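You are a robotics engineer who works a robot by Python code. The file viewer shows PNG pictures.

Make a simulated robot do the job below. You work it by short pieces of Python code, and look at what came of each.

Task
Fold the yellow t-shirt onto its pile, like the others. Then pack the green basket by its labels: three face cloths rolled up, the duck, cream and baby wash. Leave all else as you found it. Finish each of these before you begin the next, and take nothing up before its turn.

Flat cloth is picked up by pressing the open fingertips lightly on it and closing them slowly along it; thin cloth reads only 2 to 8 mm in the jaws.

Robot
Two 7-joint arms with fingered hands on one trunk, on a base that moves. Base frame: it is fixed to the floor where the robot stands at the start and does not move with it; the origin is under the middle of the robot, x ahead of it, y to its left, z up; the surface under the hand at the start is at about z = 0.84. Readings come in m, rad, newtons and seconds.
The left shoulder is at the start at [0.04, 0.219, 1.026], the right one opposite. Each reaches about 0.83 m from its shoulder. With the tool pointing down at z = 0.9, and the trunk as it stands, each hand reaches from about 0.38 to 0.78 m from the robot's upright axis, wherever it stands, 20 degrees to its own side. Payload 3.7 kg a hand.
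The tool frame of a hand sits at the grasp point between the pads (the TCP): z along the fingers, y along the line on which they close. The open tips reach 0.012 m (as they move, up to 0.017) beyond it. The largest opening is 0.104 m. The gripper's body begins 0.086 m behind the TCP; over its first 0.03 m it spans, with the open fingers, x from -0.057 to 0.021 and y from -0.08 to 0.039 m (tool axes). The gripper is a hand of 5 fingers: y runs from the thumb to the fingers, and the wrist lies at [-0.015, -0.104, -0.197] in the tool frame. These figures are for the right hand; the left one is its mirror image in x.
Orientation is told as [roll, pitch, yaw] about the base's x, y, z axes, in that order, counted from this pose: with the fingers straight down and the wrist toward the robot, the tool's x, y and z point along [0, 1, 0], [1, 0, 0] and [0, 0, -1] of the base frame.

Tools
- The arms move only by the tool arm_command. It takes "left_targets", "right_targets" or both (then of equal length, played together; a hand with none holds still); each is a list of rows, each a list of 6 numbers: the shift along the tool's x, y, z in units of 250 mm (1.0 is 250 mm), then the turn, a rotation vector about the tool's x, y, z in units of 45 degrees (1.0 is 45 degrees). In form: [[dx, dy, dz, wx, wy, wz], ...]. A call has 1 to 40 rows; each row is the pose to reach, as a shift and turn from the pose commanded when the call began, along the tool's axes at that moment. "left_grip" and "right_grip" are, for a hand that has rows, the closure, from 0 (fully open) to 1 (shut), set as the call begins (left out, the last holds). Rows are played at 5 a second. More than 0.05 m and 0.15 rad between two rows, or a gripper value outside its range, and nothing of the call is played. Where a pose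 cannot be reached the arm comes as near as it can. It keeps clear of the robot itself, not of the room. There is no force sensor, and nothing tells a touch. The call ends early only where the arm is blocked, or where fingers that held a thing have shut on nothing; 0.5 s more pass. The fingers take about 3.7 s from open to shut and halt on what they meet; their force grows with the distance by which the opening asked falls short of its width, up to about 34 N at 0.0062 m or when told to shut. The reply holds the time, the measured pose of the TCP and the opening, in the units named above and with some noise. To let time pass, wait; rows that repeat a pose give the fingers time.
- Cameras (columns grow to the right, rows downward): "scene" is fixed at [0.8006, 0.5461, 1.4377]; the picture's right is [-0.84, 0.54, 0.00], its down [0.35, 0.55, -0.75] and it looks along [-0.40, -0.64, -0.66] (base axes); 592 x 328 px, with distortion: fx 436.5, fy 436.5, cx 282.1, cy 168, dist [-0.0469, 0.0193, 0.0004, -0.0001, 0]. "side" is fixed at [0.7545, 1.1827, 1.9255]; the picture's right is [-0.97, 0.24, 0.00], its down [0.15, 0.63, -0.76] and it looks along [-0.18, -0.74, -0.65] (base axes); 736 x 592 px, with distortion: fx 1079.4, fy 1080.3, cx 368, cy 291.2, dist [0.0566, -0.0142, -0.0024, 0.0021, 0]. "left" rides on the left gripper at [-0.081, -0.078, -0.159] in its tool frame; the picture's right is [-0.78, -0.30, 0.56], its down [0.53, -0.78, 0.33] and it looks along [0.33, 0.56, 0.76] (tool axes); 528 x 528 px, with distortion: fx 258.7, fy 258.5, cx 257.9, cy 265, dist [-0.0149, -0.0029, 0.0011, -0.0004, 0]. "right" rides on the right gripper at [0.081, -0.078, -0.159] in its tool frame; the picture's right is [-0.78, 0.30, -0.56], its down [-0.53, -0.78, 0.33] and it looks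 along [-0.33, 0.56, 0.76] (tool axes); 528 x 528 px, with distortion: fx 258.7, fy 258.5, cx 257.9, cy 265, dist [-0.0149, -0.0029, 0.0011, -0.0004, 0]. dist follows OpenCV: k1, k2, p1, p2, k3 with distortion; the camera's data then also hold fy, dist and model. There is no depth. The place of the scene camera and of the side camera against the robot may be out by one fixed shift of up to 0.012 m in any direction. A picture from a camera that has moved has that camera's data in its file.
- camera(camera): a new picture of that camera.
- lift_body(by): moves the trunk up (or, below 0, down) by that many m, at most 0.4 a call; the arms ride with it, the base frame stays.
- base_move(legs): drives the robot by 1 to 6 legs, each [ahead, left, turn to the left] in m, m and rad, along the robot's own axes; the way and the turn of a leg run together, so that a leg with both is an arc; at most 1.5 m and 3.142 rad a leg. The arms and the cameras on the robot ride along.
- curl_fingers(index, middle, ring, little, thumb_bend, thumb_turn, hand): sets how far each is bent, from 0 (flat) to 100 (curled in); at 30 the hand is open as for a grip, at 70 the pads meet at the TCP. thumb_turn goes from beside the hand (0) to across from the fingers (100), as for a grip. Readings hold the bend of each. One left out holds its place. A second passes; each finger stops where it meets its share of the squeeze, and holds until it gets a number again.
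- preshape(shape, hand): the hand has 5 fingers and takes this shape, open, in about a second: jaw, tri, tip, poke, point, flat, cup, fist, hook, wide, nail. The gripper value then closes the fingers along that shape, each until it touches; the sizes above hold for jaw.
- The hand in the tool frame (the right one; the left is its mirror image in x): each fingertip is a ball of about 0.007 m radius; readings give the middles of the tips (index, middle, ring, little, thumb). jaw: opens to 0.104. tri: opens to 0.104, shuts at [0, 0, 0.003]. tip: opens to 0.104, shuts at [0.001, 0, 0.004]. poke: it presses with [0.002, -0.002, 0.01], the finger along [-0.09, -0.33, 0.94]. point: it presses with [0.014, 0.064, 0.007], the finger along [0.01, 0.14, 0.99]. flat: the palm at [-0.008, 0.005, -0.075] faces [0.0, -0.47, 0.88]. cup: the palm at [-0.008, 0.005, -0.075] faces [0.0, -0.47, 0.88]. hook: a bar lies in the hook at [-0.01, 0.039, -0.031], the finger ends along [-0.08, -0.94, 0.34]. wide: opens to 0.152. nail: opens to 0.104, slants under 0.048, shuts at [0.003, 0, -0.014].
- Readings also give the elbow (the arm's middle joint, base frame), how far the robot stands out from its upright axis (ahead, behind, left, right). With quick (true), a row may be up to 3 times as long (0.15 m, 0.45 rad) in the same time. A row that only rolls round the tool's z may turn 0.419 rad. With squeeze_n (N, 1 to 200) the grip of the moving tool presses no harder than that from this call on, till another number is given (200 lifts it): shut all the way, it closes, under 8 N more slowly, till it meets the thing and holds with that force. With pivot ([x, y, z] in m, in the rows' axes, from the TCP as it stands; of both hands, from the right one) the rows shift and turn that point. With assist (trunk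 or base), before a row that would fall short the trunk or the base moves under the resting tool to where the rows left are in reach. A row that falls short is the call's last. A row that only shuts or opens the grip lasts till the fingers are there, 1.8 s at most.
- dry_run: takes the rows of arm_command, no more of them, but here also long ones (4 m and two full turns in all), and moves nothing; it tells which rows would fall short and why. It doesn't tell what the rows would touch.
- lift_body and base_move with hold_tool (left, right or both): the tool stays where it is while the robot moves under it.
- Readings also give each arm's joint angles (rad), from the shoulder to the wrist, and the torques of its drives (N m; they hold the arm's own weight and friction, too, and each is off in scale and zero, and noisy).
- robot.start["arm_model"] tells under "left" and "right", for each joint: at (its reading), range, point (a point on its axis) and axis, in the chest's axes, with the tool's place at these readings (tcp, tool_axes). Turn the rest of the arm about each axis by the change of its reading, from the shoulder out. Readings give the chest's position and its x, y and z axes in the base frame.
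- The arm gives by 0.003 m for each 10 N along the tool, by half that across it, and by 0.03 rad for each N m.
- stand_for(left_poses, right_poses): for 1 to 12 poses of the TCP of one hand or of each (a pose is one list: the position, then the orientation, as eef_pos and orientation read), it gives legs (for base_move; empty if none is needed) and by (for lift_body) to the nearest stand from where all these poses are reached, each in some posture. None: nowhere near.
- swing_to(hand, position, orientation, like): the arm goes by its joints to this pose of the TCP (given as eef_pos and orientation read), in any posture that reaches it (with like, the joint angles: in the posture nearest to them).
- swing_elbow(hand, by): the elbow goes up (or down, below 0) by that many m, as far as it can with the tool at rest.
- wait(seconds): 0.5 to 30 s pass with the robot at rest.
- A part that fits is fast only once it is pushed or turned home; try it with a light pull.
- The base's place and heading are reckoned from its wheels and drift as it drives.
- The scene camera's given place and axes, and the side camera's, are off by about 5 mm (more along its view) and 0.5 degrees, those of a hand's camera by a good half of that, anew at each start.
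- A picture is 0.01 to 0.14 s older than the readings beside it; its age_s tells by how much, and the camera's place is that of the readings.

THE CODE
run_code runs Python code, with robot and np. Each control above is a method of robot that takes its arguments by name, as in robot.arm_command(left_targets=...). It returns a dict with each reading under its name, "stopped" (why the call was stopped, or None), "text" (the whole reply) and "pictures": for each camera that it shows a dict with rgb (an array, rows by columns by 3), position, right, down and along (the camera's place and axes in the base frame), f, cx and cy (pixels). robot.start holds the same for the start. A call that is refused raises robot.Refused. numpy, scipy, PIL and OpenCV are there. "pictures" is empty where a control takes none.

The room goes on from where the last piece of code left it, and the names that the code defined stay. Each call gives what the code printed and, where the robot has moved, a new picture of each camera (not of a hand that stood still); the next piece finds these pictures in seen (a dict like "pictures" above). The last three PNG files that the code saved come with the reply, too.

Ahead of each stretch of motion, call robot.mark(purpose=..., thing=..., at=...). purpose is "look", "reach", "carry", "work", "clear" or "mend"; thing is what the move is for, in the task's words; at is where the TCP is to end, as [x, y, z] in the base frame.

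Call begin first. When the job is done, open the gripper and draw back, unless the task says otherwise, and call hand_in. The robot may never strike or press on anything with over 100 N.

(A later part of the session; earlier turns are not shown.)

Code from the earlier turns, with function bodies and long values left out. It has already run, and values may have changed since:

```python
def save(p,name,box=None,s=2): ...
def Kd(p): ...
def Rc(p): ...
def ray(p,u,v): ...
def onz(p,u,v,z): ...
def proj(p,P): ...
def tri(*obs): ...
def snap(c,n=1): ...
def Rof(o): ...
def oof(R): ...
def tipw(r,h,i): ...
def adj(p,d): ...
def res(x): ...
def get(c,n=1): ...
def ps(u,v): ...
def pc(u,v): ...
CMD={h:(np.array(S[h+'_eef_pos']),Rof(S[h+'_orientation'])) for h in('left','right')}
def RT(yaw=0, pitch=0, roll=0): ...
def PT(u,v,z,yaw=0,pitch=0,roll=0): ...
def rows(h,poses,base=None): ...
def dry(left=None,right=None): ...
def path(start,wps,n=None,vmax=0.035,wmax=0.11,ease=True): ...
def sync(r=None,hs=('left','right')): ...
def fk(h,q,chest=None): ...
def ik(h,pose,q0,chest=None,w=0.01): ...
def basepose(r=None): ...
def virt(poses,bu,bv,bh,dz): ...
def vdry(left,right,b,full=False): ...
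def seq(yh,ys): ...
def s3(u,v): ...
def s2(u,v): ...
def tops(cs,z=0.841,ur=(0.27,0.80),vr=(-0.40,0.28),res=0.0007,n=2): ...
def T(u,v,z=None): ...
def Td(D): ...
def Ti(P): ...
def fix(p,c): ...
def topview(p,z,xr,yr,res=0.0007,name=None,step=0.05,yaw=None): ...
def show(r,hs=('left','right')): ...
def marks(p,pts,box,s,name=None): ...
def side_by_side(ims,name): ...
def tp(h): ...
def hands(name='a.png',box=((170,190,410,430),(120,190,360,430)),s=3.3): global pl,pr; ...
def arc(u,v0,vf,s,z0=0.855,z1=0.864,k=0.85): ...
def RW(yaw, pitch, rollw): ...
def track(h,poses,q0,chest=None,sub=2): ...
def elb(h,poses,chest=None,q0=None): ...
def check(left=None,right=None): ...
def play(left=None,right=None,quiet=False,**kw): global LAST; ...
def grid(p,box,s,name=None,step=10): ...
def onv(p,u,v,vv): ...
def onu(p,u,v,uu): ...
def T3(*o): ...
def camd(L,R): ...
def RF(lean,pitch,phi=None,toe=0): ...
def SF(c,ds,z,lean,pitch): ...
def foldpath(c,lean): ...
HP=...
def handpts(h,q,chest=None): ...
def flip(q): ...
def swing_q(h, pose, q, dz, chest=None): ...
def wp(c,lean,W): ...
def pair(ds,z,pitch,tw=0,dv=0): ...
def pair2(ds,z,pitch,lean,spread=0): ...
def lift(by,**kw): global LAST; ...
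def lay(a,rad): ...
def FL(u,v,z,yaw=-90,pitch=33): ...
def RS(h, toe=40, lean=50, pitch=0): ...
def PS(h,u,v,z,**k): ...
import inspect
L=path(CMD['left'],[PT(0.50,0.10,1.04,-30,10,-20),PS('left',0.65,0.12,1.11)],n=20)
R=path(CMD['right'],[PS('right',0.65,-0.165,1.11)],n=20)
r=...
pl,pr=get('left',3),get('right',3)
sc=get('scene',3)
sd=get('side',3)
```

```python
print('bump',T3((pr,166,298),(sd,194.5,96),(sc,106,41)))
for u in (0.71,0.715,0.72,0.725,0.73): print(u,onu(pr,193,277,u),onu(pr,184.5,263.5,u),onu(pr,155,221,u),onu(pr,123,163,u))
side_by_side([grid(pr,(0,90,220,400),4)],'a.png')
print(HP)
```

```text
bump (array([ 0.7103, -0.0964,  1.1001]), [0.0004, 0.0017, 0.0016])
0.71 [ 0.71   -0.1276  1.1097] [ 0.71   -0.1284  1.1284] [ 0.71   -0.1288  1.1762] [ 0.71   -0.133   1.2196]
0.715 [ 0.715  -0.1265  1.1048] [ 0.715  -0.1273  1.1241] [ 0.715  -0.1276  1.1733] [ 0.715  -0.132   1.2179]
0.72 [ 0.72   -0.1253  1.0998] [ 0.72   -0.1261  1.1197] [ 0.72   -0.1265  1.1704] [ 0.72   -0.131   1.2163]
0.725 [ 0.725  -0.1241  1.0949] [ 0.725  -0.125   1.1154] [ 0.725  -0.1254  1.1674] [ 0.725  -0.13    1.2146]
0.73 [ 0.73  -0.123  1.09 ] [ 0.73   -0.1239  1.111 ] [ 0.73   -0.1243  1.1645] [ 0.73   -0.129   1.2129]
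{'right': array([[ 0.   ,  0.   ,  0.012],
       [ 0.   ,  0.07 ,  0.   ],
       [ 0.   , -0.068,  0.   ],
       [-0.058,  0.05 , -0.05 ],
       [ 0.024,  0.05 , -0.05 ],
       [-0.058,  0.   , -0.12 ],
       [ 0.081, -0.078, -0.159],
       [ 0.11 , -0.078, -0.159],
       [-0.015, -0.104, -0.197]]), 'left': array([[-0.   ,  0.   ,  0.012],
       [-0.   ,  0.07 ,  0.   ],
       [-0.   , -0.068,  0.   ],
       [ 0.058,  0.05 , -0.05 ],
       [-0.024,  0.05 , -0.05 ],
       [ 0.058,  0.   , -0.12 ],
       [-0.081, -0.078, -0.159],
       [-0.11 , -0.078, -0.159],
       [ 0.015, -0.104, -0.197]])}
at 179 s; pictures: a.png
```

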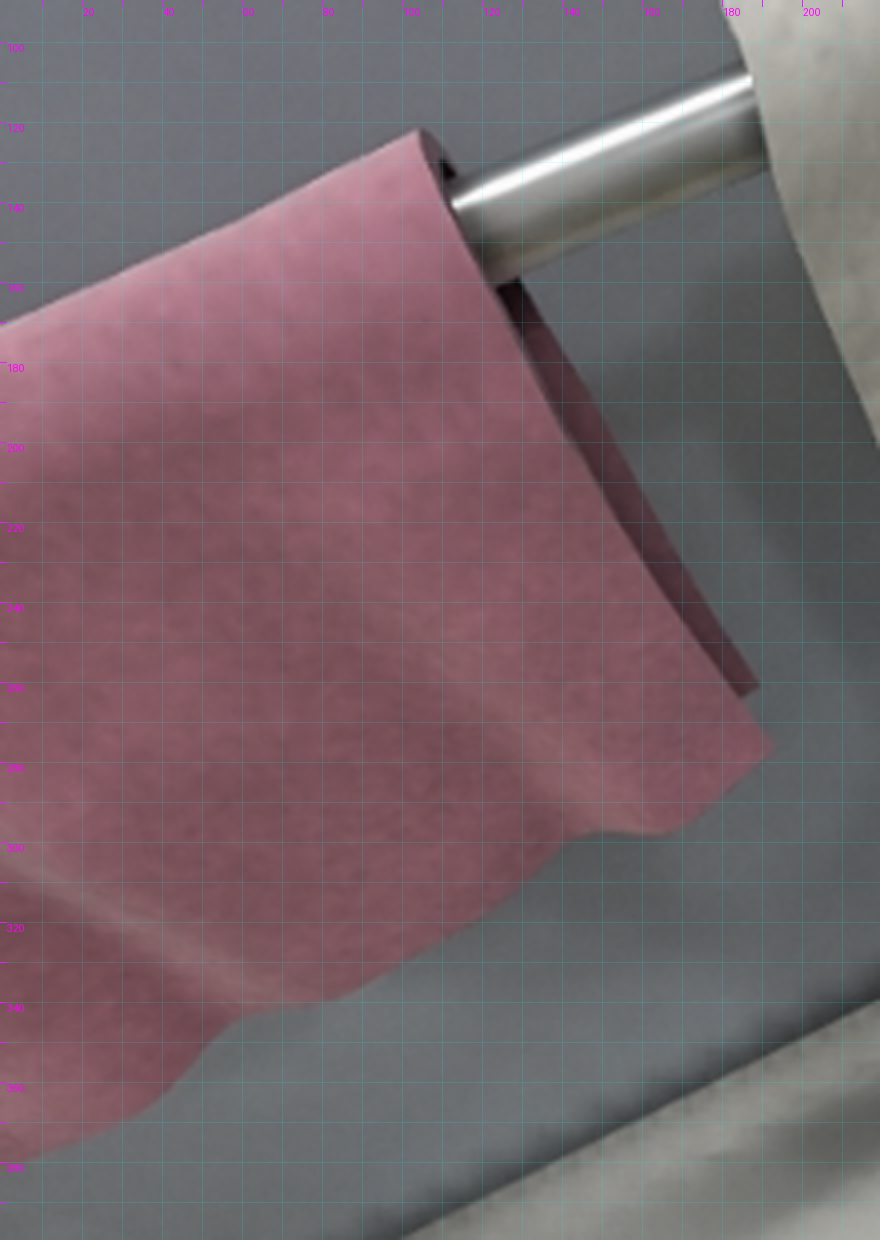

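```python
robot.mark(purpose='reach',thing='pink face cloth',at=list(T(0.715,0.081,1.104)))
L=path(CMD['left'],[PS('left',0.695,0.110,1.094),PS('left',0.714,0.104,1.093),PS('left',0.715,0.081,1.104)],n=10)
R=path(CMD['right'],[PS('right',0.695,-0.140,1.108),PS('right',0.714,-0.131,1.107),PS('right',0.715,-0.108,1.117)],n=10)
if check(L,R):
    r=play(L,R)
    hands('a.png',box=((180,190,380,390),(140,190,340,390)),s=4.4)
    sd=get('side',2); sc=get('scene',2)
    side_by_side([grid(sd,(130,20,260,200),5),grid(sc,(55,0,185,130),6)],'b.png')
```

```text
left elbow lowest [0.3395 0.3574 1.0531] last [0.3633 0.3189 1.0623] v range 0.3189 0.3707 wrist last [0.5317 0.137  1.2193] maxerr 0.0000 q [ 1.08  0.61 -0.64  1.62  0.44 -1.36  1.76]
right elbow lowest [ 0.2815 -0.3429  1.2285] last [ 0.287  -0.3258  1.2337] v range -0.4026 -0.3258 wrist last [ 0.5316 -0.1639  1.2323] maxerr 0.0001 q [ 1.77  0.17 -1.74  1.06  1.07 -0.74  2.  ]
every row is in reach
left T [0.7153 0.0821 1.1041] err [0.0003 0.0011 0.0001] ang [-0.2  0.1  0. ] w 0.0252 elbow [0.3621 0.3207 1.0631] 
   q [1.08, 0.618, -0.641, 1.63, 0.443, -1.368, 1.763] tau [9.57, 3.73, 6.55, 3.55, -0.67, 0.73, -0.33] 
   idx [-0.0006, 0.0179, 0.004] [0.7312 0.091  1.1019] th [0.0, -0.0187, 0.0024] [0.7022 0.0687 1.1026] [62.0, 93.0, 95.0, 96.0, 61.0, 100.0]
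right T [ 0.7146 -0.1081  1.1193] err [-0.0004 -0.0001  0.0023] ang [-0.1 -0.1 -0.3] w 0.0229 elbow [ 0.2839 -0.3285  1.2361] 
   q [1.78, 0.183, -1.737, 1.087, 1.059, -0.75, 2.019] tau [17.63, 1.19, 5.04, -1.81, -0.54, 0.77, -0.01] 
   idx [0.0006, 0.0191, 0.0041] [ 0.7314 -0.1178  1.1172] th [-0.0001, -0.0191, 0.0038] [ 0.7019 -0.0936  1.1167] [60.0, 93.0, 95.0, 96.0, 61.0, 100.0]
at 183 s; pictures: scene, right, left, side, a.png, b.png
```

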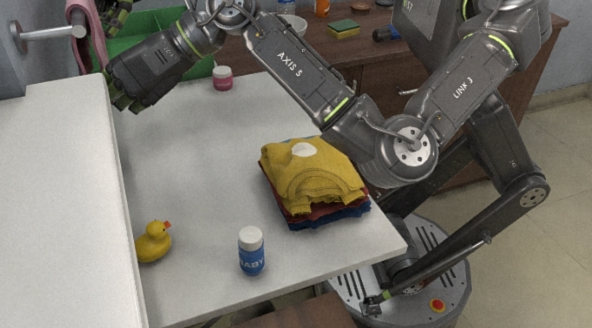

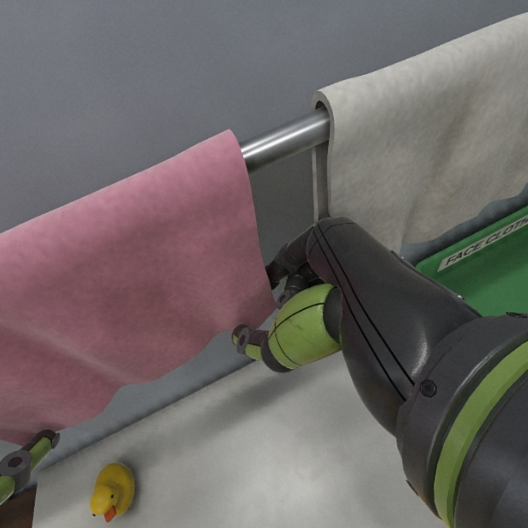

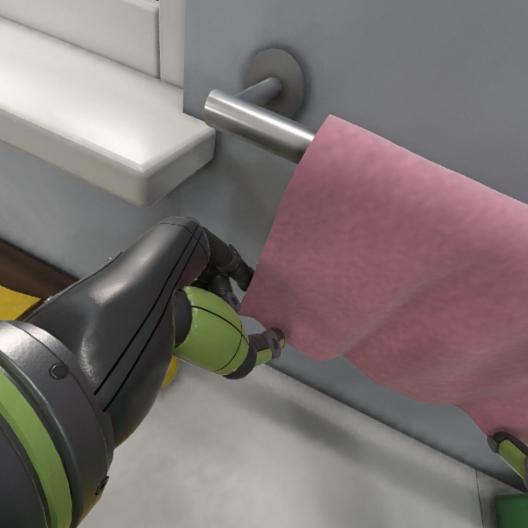

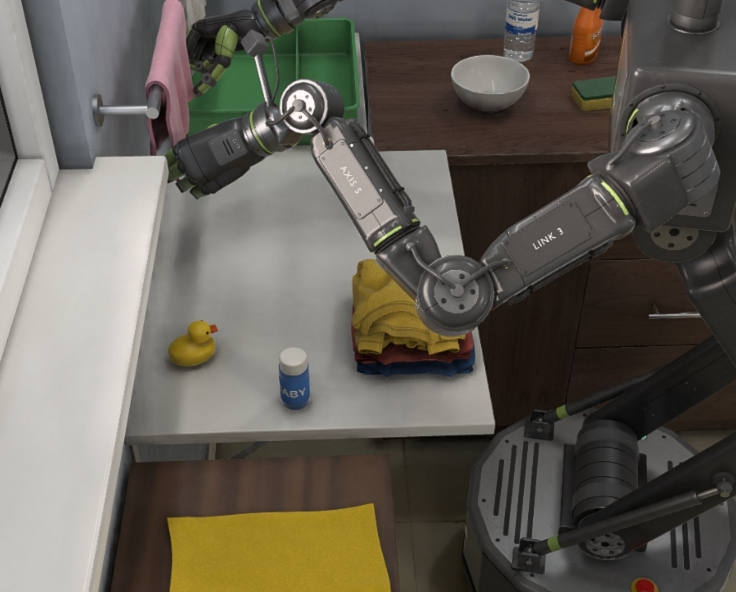

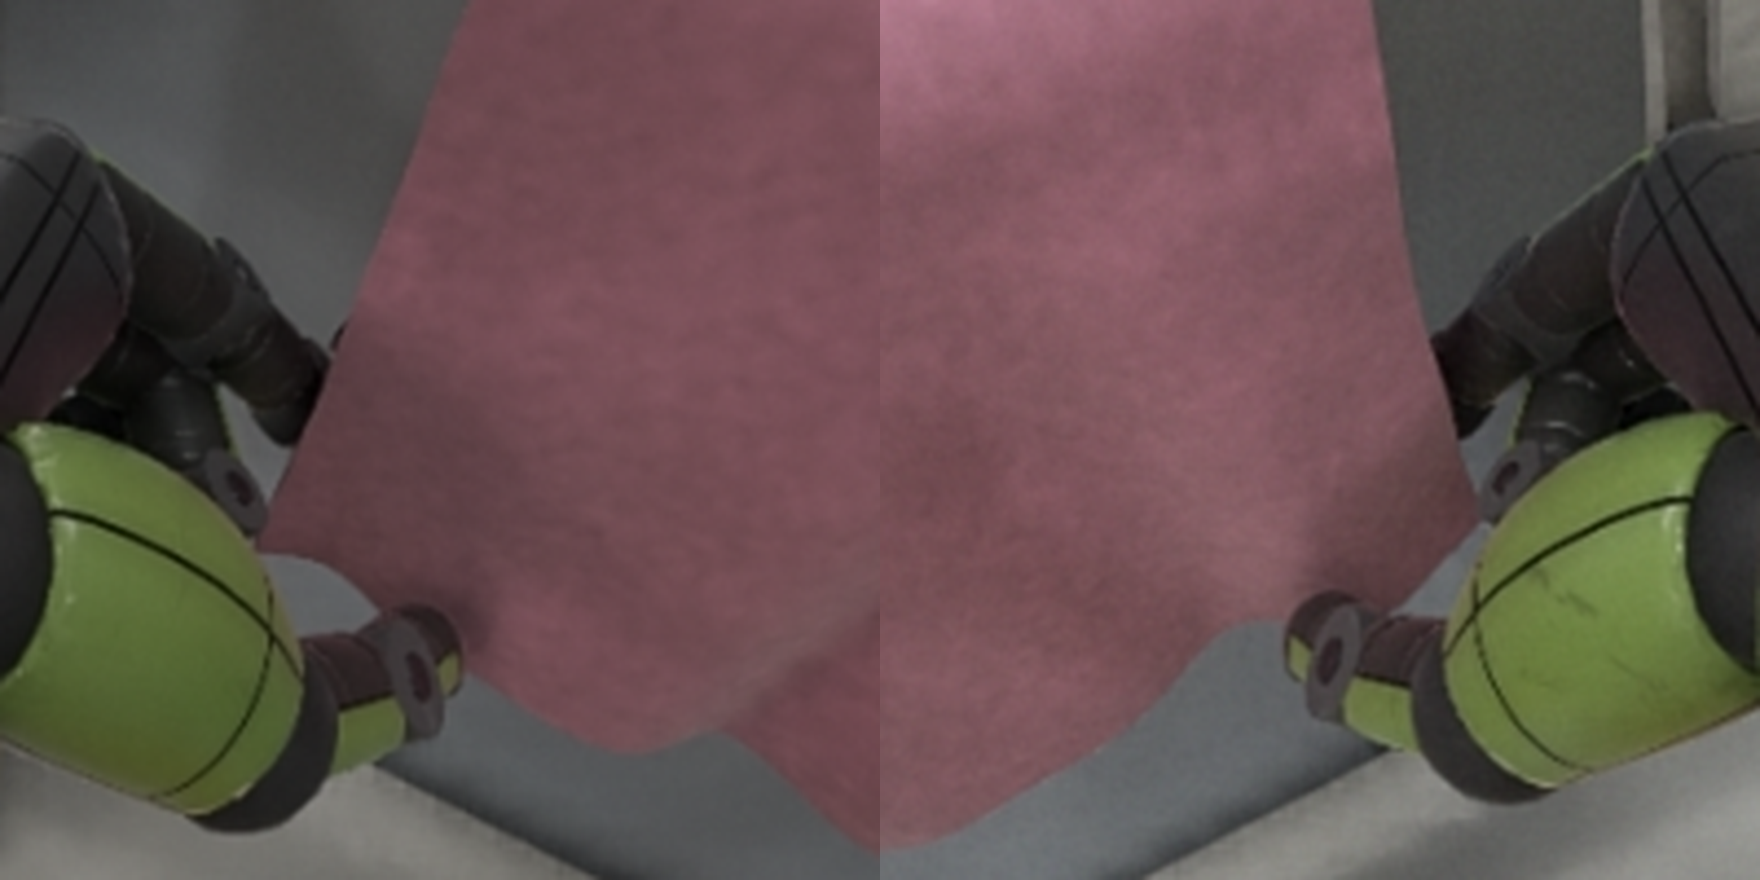

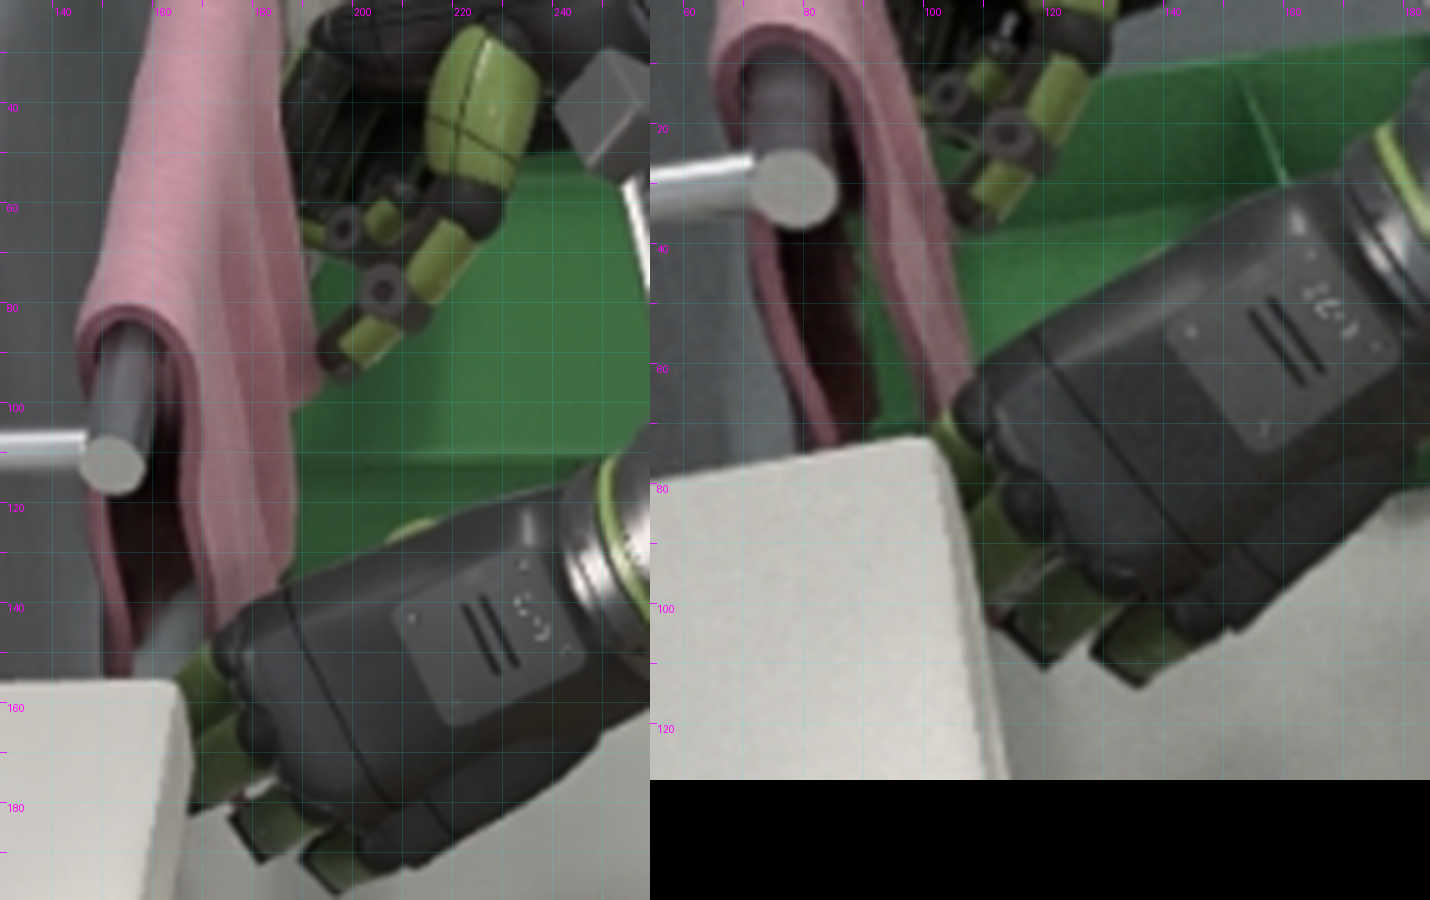

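```python
def both(wps,n,vc_half=None,**k):
    # wps: (u,vc,z,half,pitch)
    L=path(CMD['left'],[PS('left',u,vc+hf,z,pitch=p,**k) for u,vc,z,hf,p in wps],n=n)
    R=path(CMD['right'],[PS('right',u,vc-hf,z,pitch=p,**k) for u,vc,z,hf,p in wps],n=n)
    return L,R
L,R=both([(0.665,-0.0135,1.14,0.097,0),(0.60,-0.0135,1.24,0.099,0),(0.545,-0.02,1.33,0.10,0),(0.47,-0.04,1.33,0.10,0),(0.45,-0.08,1.25,0.10,0)],n=22)
print(camd(L,R))
if check(L,R):
    r=play([CMD['left']]*5,[CMD['right']]*5,left_grip=1,right_grip=1,squeeze_n=200)
    robot.mark(purpose='carry',thing='pink face cloth',at=list(T(0.45,0.02,1.25)))
    r=play(L,R)
```

```text
[0.2  0.2  0.2  0.2  0.2  0.2  0.2  0.2  0.2  0.21 0.21 0.21 0.21 0.21
 0.21 0.21 0.21 0.21 0.21 0.21 0.21 0.21]
left elbow lowest [0.3619 0.3252 1.0637] last [0.3647 0.3342 1.2661] v range 0.3087 0.3517 wrist last [0.2667 0.0759 1.3653] maxerr 0.0040 q [ 1.9   0.69 -1.1   2.29  1.13 -2.    2.56]
right elbow lowest [ 0.2804 -0.3408  1.2401] last [ 0.1209 -0.4831  1.3042] v range -0.4831 -0.3408 wrist last [ 0.2666 -0.2359  1.3653] maxerr 0.0000 q [ 2.19  0.85 -1.58  2.12  1.28 -1.19  2.21]
every row is in reach
left T [0.7151 0.0817 1.1045] err [0.0001 0.0007 0.0005] ang [-0.2  0.1  0. ] w 0.0 elbow [0.3621 0.3207 1.0631] 
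   q [1.08, 0.616, -0.641, 1.63, 0.442, -1.37, 1.763] tau [9.75, 3.0, 6.22, 3.33, -0.71, 0.67, -0.3] 
   idx [-0.0022, 0.0032, 0.0037] [0.7203 0.0805 1.1038] th [-0.0009, -0.0124, 0.0021] [0.707  0.072  1.1039] [70.0, 100.0, 100.0, 100.0, 66.0, 100.0]
right T [ 0.7146 -0.1084  1.1192] err [-0.0004 -0.0004  0.0022] ang [-0.1 -0.1 -0.3] w 0.0 elbow [ 0.2839 -0.3285  1.2361] 
   q [1.78, 0.183, -1.737, 1.087, 1.059, -0.75, 2.019] tau [17.61, 1.18, 4.94, -2.01, -0.54, 0.71, 0.01] 
   idx [0.0013, 0.0062, 0.005] [ 0.7224 -0.1089  1.117 ] th [0.0, -0.0083, 0.0036] [ 0.7101 -0.1009  1.1169] [67.0, 100.0, 100.0, 100.0, 70.0, 100.0]
left T [0.4499 0.019  1.2504] err [-0.0001 -0.001   0.0004] ang [0.  0.1 0. ] w 0.0 elbow [0.3332 0.3551 1.3089] 
   q [2.133, 0.744, -1.349, 2.279, 1.236, -1.82, 2.642] tau [5.92, -1.53, 5.72, -3.48, -1.15, -0.02, -0.3] 
   idx [-0.0022, 0.0032, 0.0037] [0.455  0.0178 1.2497] th [-0.0009, -0.0124, 0.0021] [0.4418 0.0093 1.2498] [70.0, 100.0, 100.0, 100.0, 66.0, 100.0]
right T [ 0.4485 -0.1804  1.2505] err [-0.0015 -0.0004  0.0005] ang [-0.  -0.2 -0.2] w 0.0 elbow [ 0.1178 -0.4823  1.3052] 
   q [2.196, 0.852, -1.573, 2.122, 1.276, -1.199, 2.21] tau [9.66, -2.63, 4.99, -3.79, -0.97, 0.56, 0.04] 
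   idx [0.0004, 0.008, 0.0052] [ 0.4574 -0.1823  1.2475] th [0.0, -0.0083, 0.0036] [ 0.444  -0.1729  1.2482] [67.0, 100.0, 100.0, 100.0, 70.0, 100.0]
at 193 s; pictures: scene, right, left, side
```

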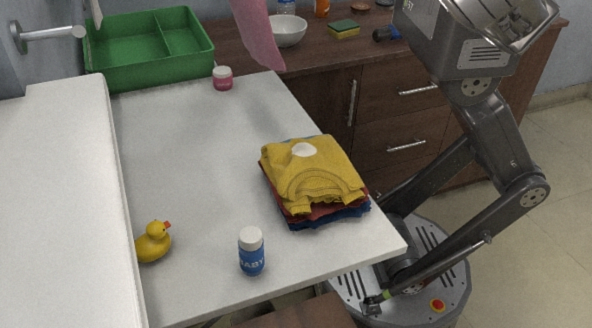

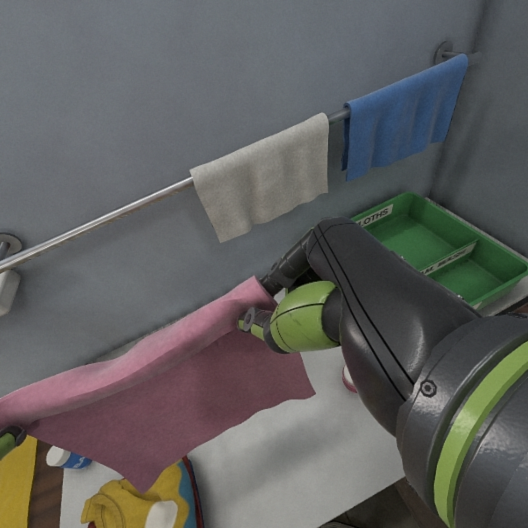

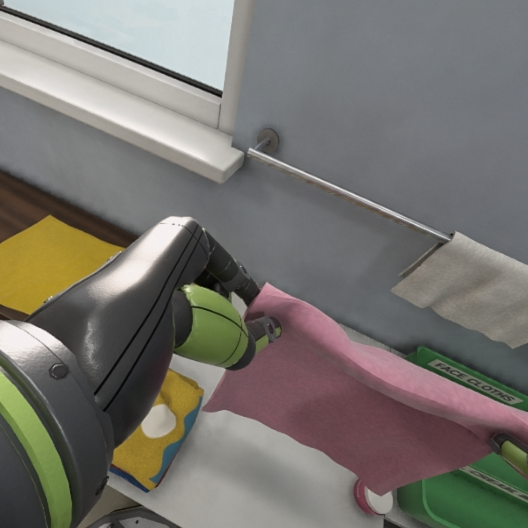

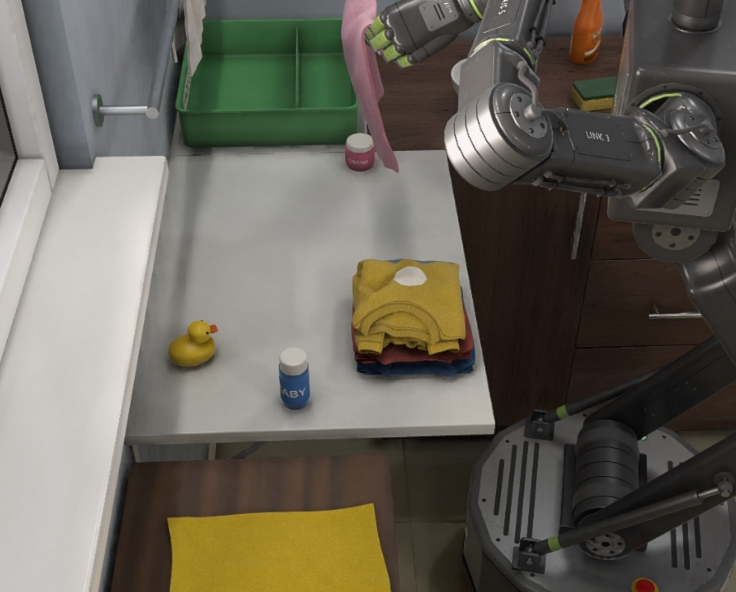

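```python
hands('a.png',box=((180,230,528,528),(0,230,348,528)),s=2.6)
sd=get('side',2); sc=get('scene',2)
side_by_side([grid(sd,(320,0,440,190),5),grid(sc,(200,0,320,100),6)],'b.png')
```

```text
at 196 s; pictures: a.png, b.png
```

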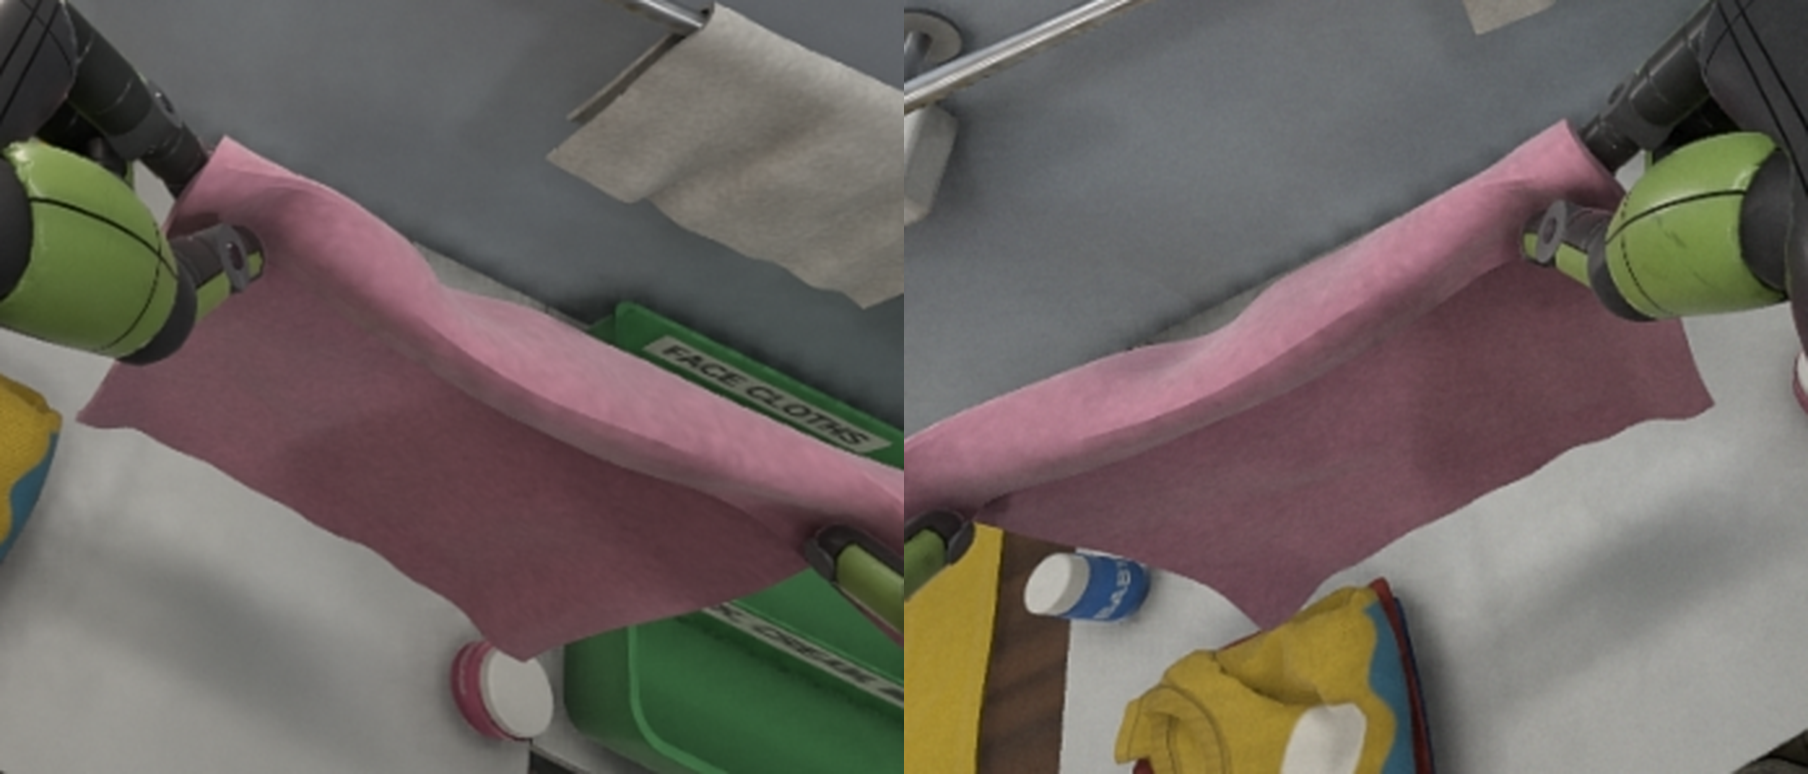

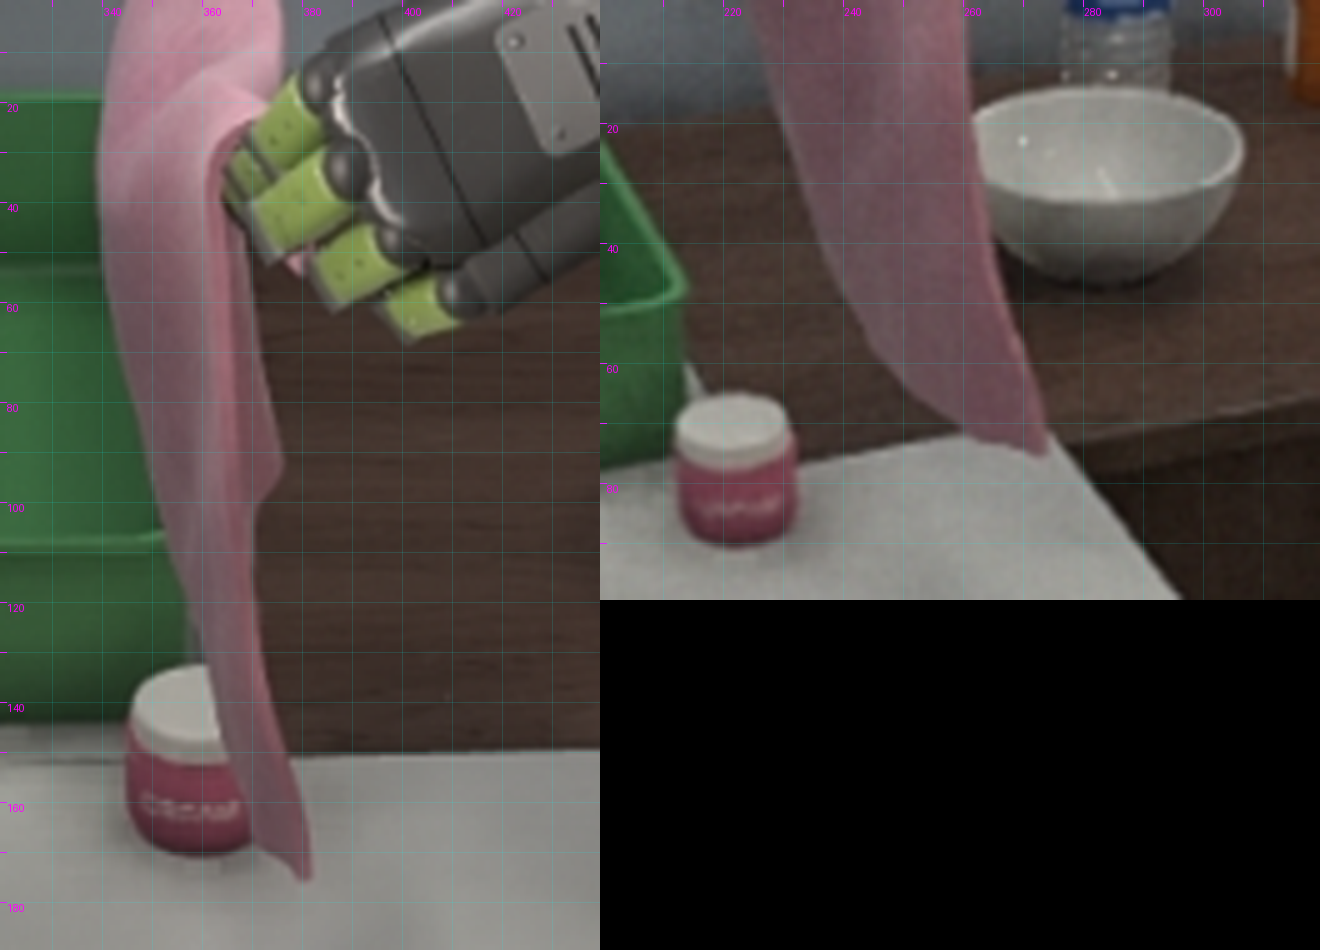

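```python
print(T3((pl,210,391.5),(pr,138.5,472.5)),T3((pl,382.7,483.8),(pr,311,385.4)))
pl,pr=get('left',1),get('right',1)
side_by_side([grid(pl,(180,230,528,528),2.6),grid(pr,(0,230,348,528),2.6)],'a.png')
```

```text
(array([0.4356, 0.0348, 1.0592]), [0.0009, 0.0009]) (array([ 0.4339, -0.2018,  1.0545]), [0.0009, 0.0009])
at 196 s; pictures: a.png
```

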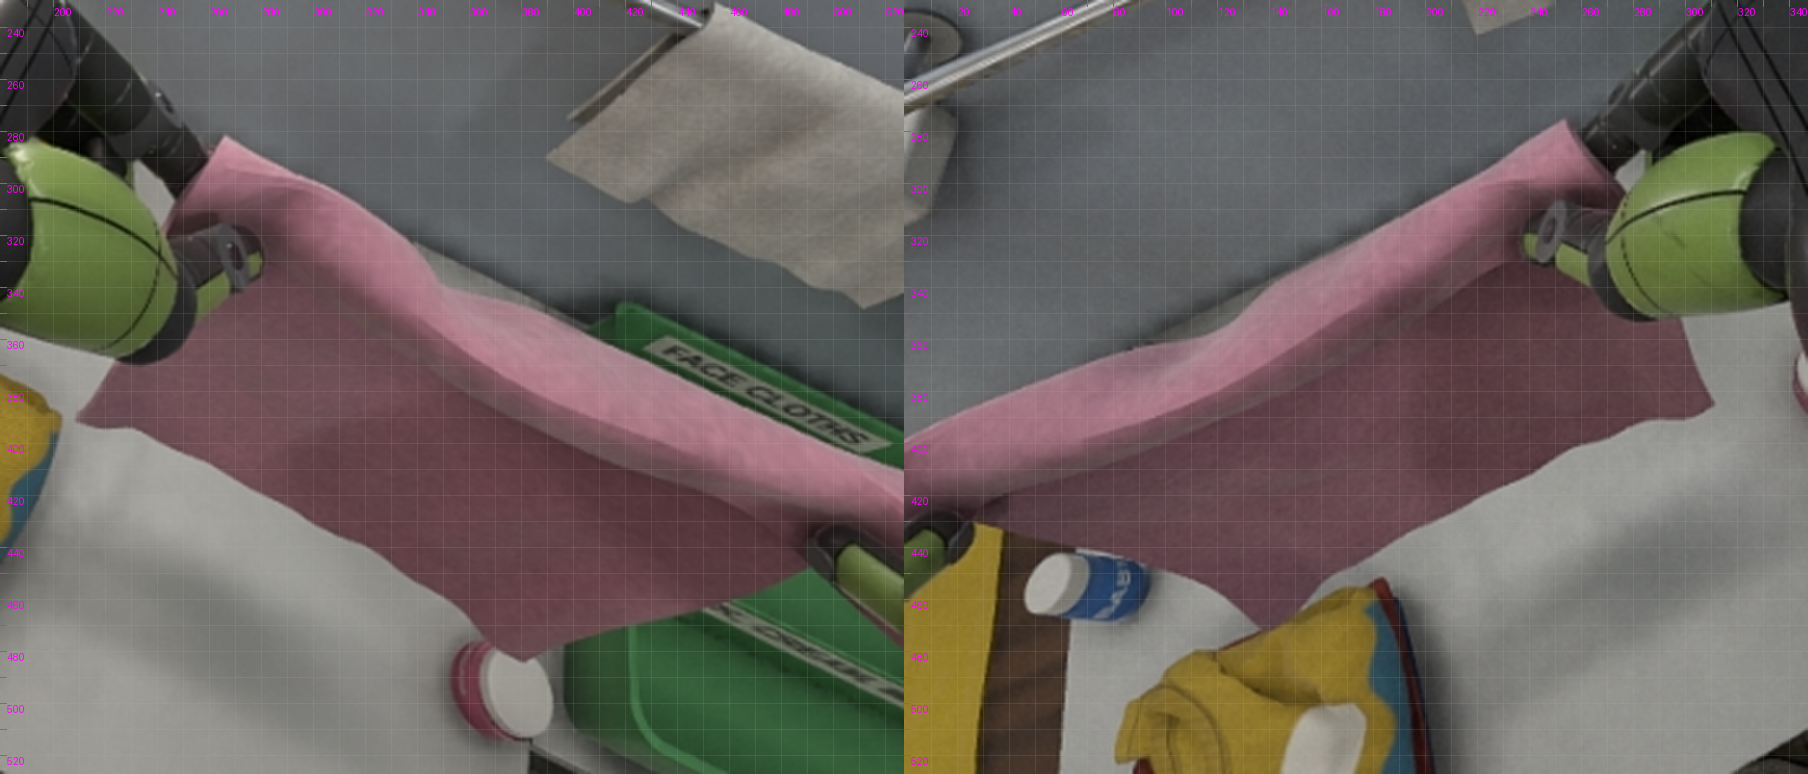

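```python
for a,b in (((197,199),(135.5,114)),((182,192),(120,111)),((189.5,191.5),(128,108.5)),((175.5,183.5),(112.5,104))):
    P,e=T3((sd,*a),(sc,*b)); print(P-np.array([0.7153,0.0821,1.1041]),e)
def both(wps,n):
    # wps: (u,vc,z,half,pitch,lean)
    L=path(CMD['left'],[PS('left',u,vc+hf,z,pitch=p,lean=le) for u,vc,z,hf,p,le in wps],n=n)
    R=path(CMD['right'],[PS('right',u,vc-hf,z,pitch=p,lean=le) for u,vc,z,hf,p,le in wps],n=n)
    return L,R
VC=-0.125
L,R=both([(0.46,VC+0.01,1.14,0.102,0,50),(0.485,VC,1.045,0.102,0,50),(0.55,VC,0.985,0.102,0,50),(0.62,VC,0.925,0.102,0,48),(0.665,VC,0.885,0.102,0,46)],n=20)
print(camd(L,R)); check(L,R)
```

```text
[-0.0264  0.0587 -0.0174] [0.0006, 0.0006]
[-0.0063  0.0475 -0.0142] [0.0002, 0.0002]
[-0.0181  0.0593 -0.0053] [0.0001, 0.0001]
[ 0.0011  0.0449 -0.0021] [0.0001, 0.0001]
[0.21 0.21 0.21 0.21 0.21 0.21 0.21 0.21 0.21 0.21 0.21 0.21 0.21 0.21
 0.21 0.2  0.2  0.2  0.2  0.19]
left elbow lowest [0.3945 0.2754 1.136 ] last [0.3945 0.2754 1.136 ] v range 0.2754 0.3505 wrist last [0.4871 0.0264 1.0112] maxerr 0.0000 q [ 1.46  0.51 -1.95  1.54  0.37 -1.06  2.82]
right elbow lowest [ 0.249  -0.4032  1.1268] last [ 0.249  -0.4032  1.1268] v range -0.5146 -0.4032 wrist last [ 0.487  -0.2764  1.0112] maxerr 0.0000 q [ 1.43  0.44 -1.9   1.21  0.52 -0.47  2.35]
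every row is in reach
at 196 s; pictures: scene, side
```

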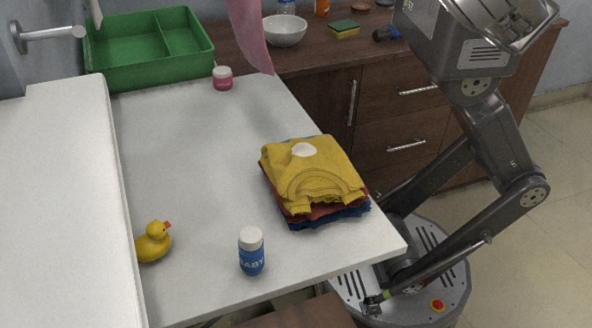

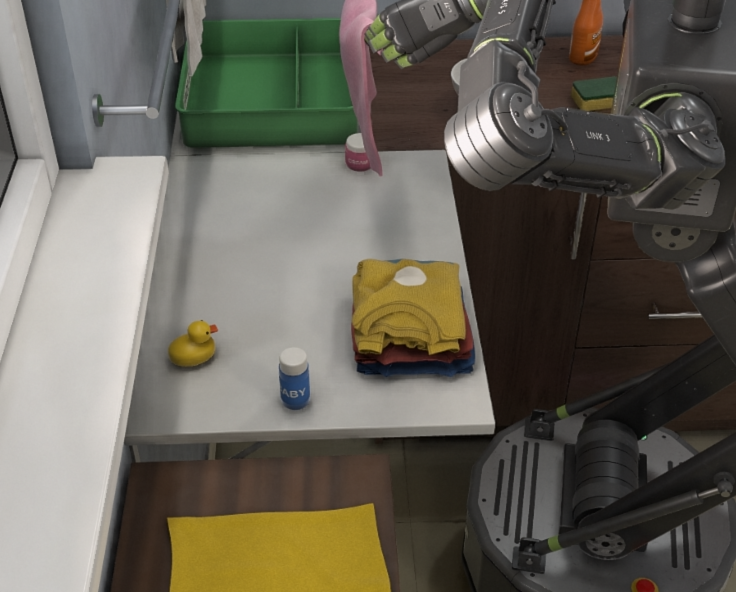

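```python
robot.mark(purpose='carry',thing='pink face cloth',at=list(T(0.665,VC+0.102,0.885)))
r=play(L,R)
hands('a.png',box=((180,230,528,528),(0,230,348,528)),s=2.6)
sd=get('side',2); sc=get('scene',2)
side_by_side([grid(sd,(180,130,400,320),4.5),grid(sc,(110,70,290,220),4.5)],'b.png')
```

```text
left T [ 0.6655 -0.0231  0.8854] err [ 0.0005 -0.0001  0.0004] ang [-0.1 -0.2  0.1] w 0.0 elbow [0.3798 0.2918 1.086 ] 
   q [1.253, 0.552, -1.637, 1.552, 0.267, -1.136, 2.615] tau [10.03, 1.93, 7.57, 1.66, -1.16, -0.07, -0.28] 
   idx [-0.0022, 0.0032, 0.0037] [ 0.6707 -0.0243  0.8844] th [-0.0009, -0.0124, 0.0021] [ 0.6574 -0.0327  0.8846] [70.0, 100.0, 100.0, 100.0, 66.0, 100.0]
right T [ 0.6654 -0.2273  0.8879] err [ 0.0004 -0.0003  0.0029] ang [ 0.  -0.1 -0. ] w 0.0 elbow [ 0.2466 -0.4057  1.13  ] 
   q [1.44, 0.452, -1.899, 1.232, 0.515, -0.482, 2.36] tau [17.18, 0.62, 5.05, -1.15, -0.41, 0.28, -0.05] 
   idx [0.0004, 0.008, 0.0052] [ 0.6741 -0.2294  0.8846] th [0.0, -0.0083, 0.0036] [ 0.6607 -0.22    0.8854] [67.0, 100.0, 100.0, 100.0, 70.0, 100.0]
at 201 s; pictures: scene, right, left, side, a.png, b.png
```

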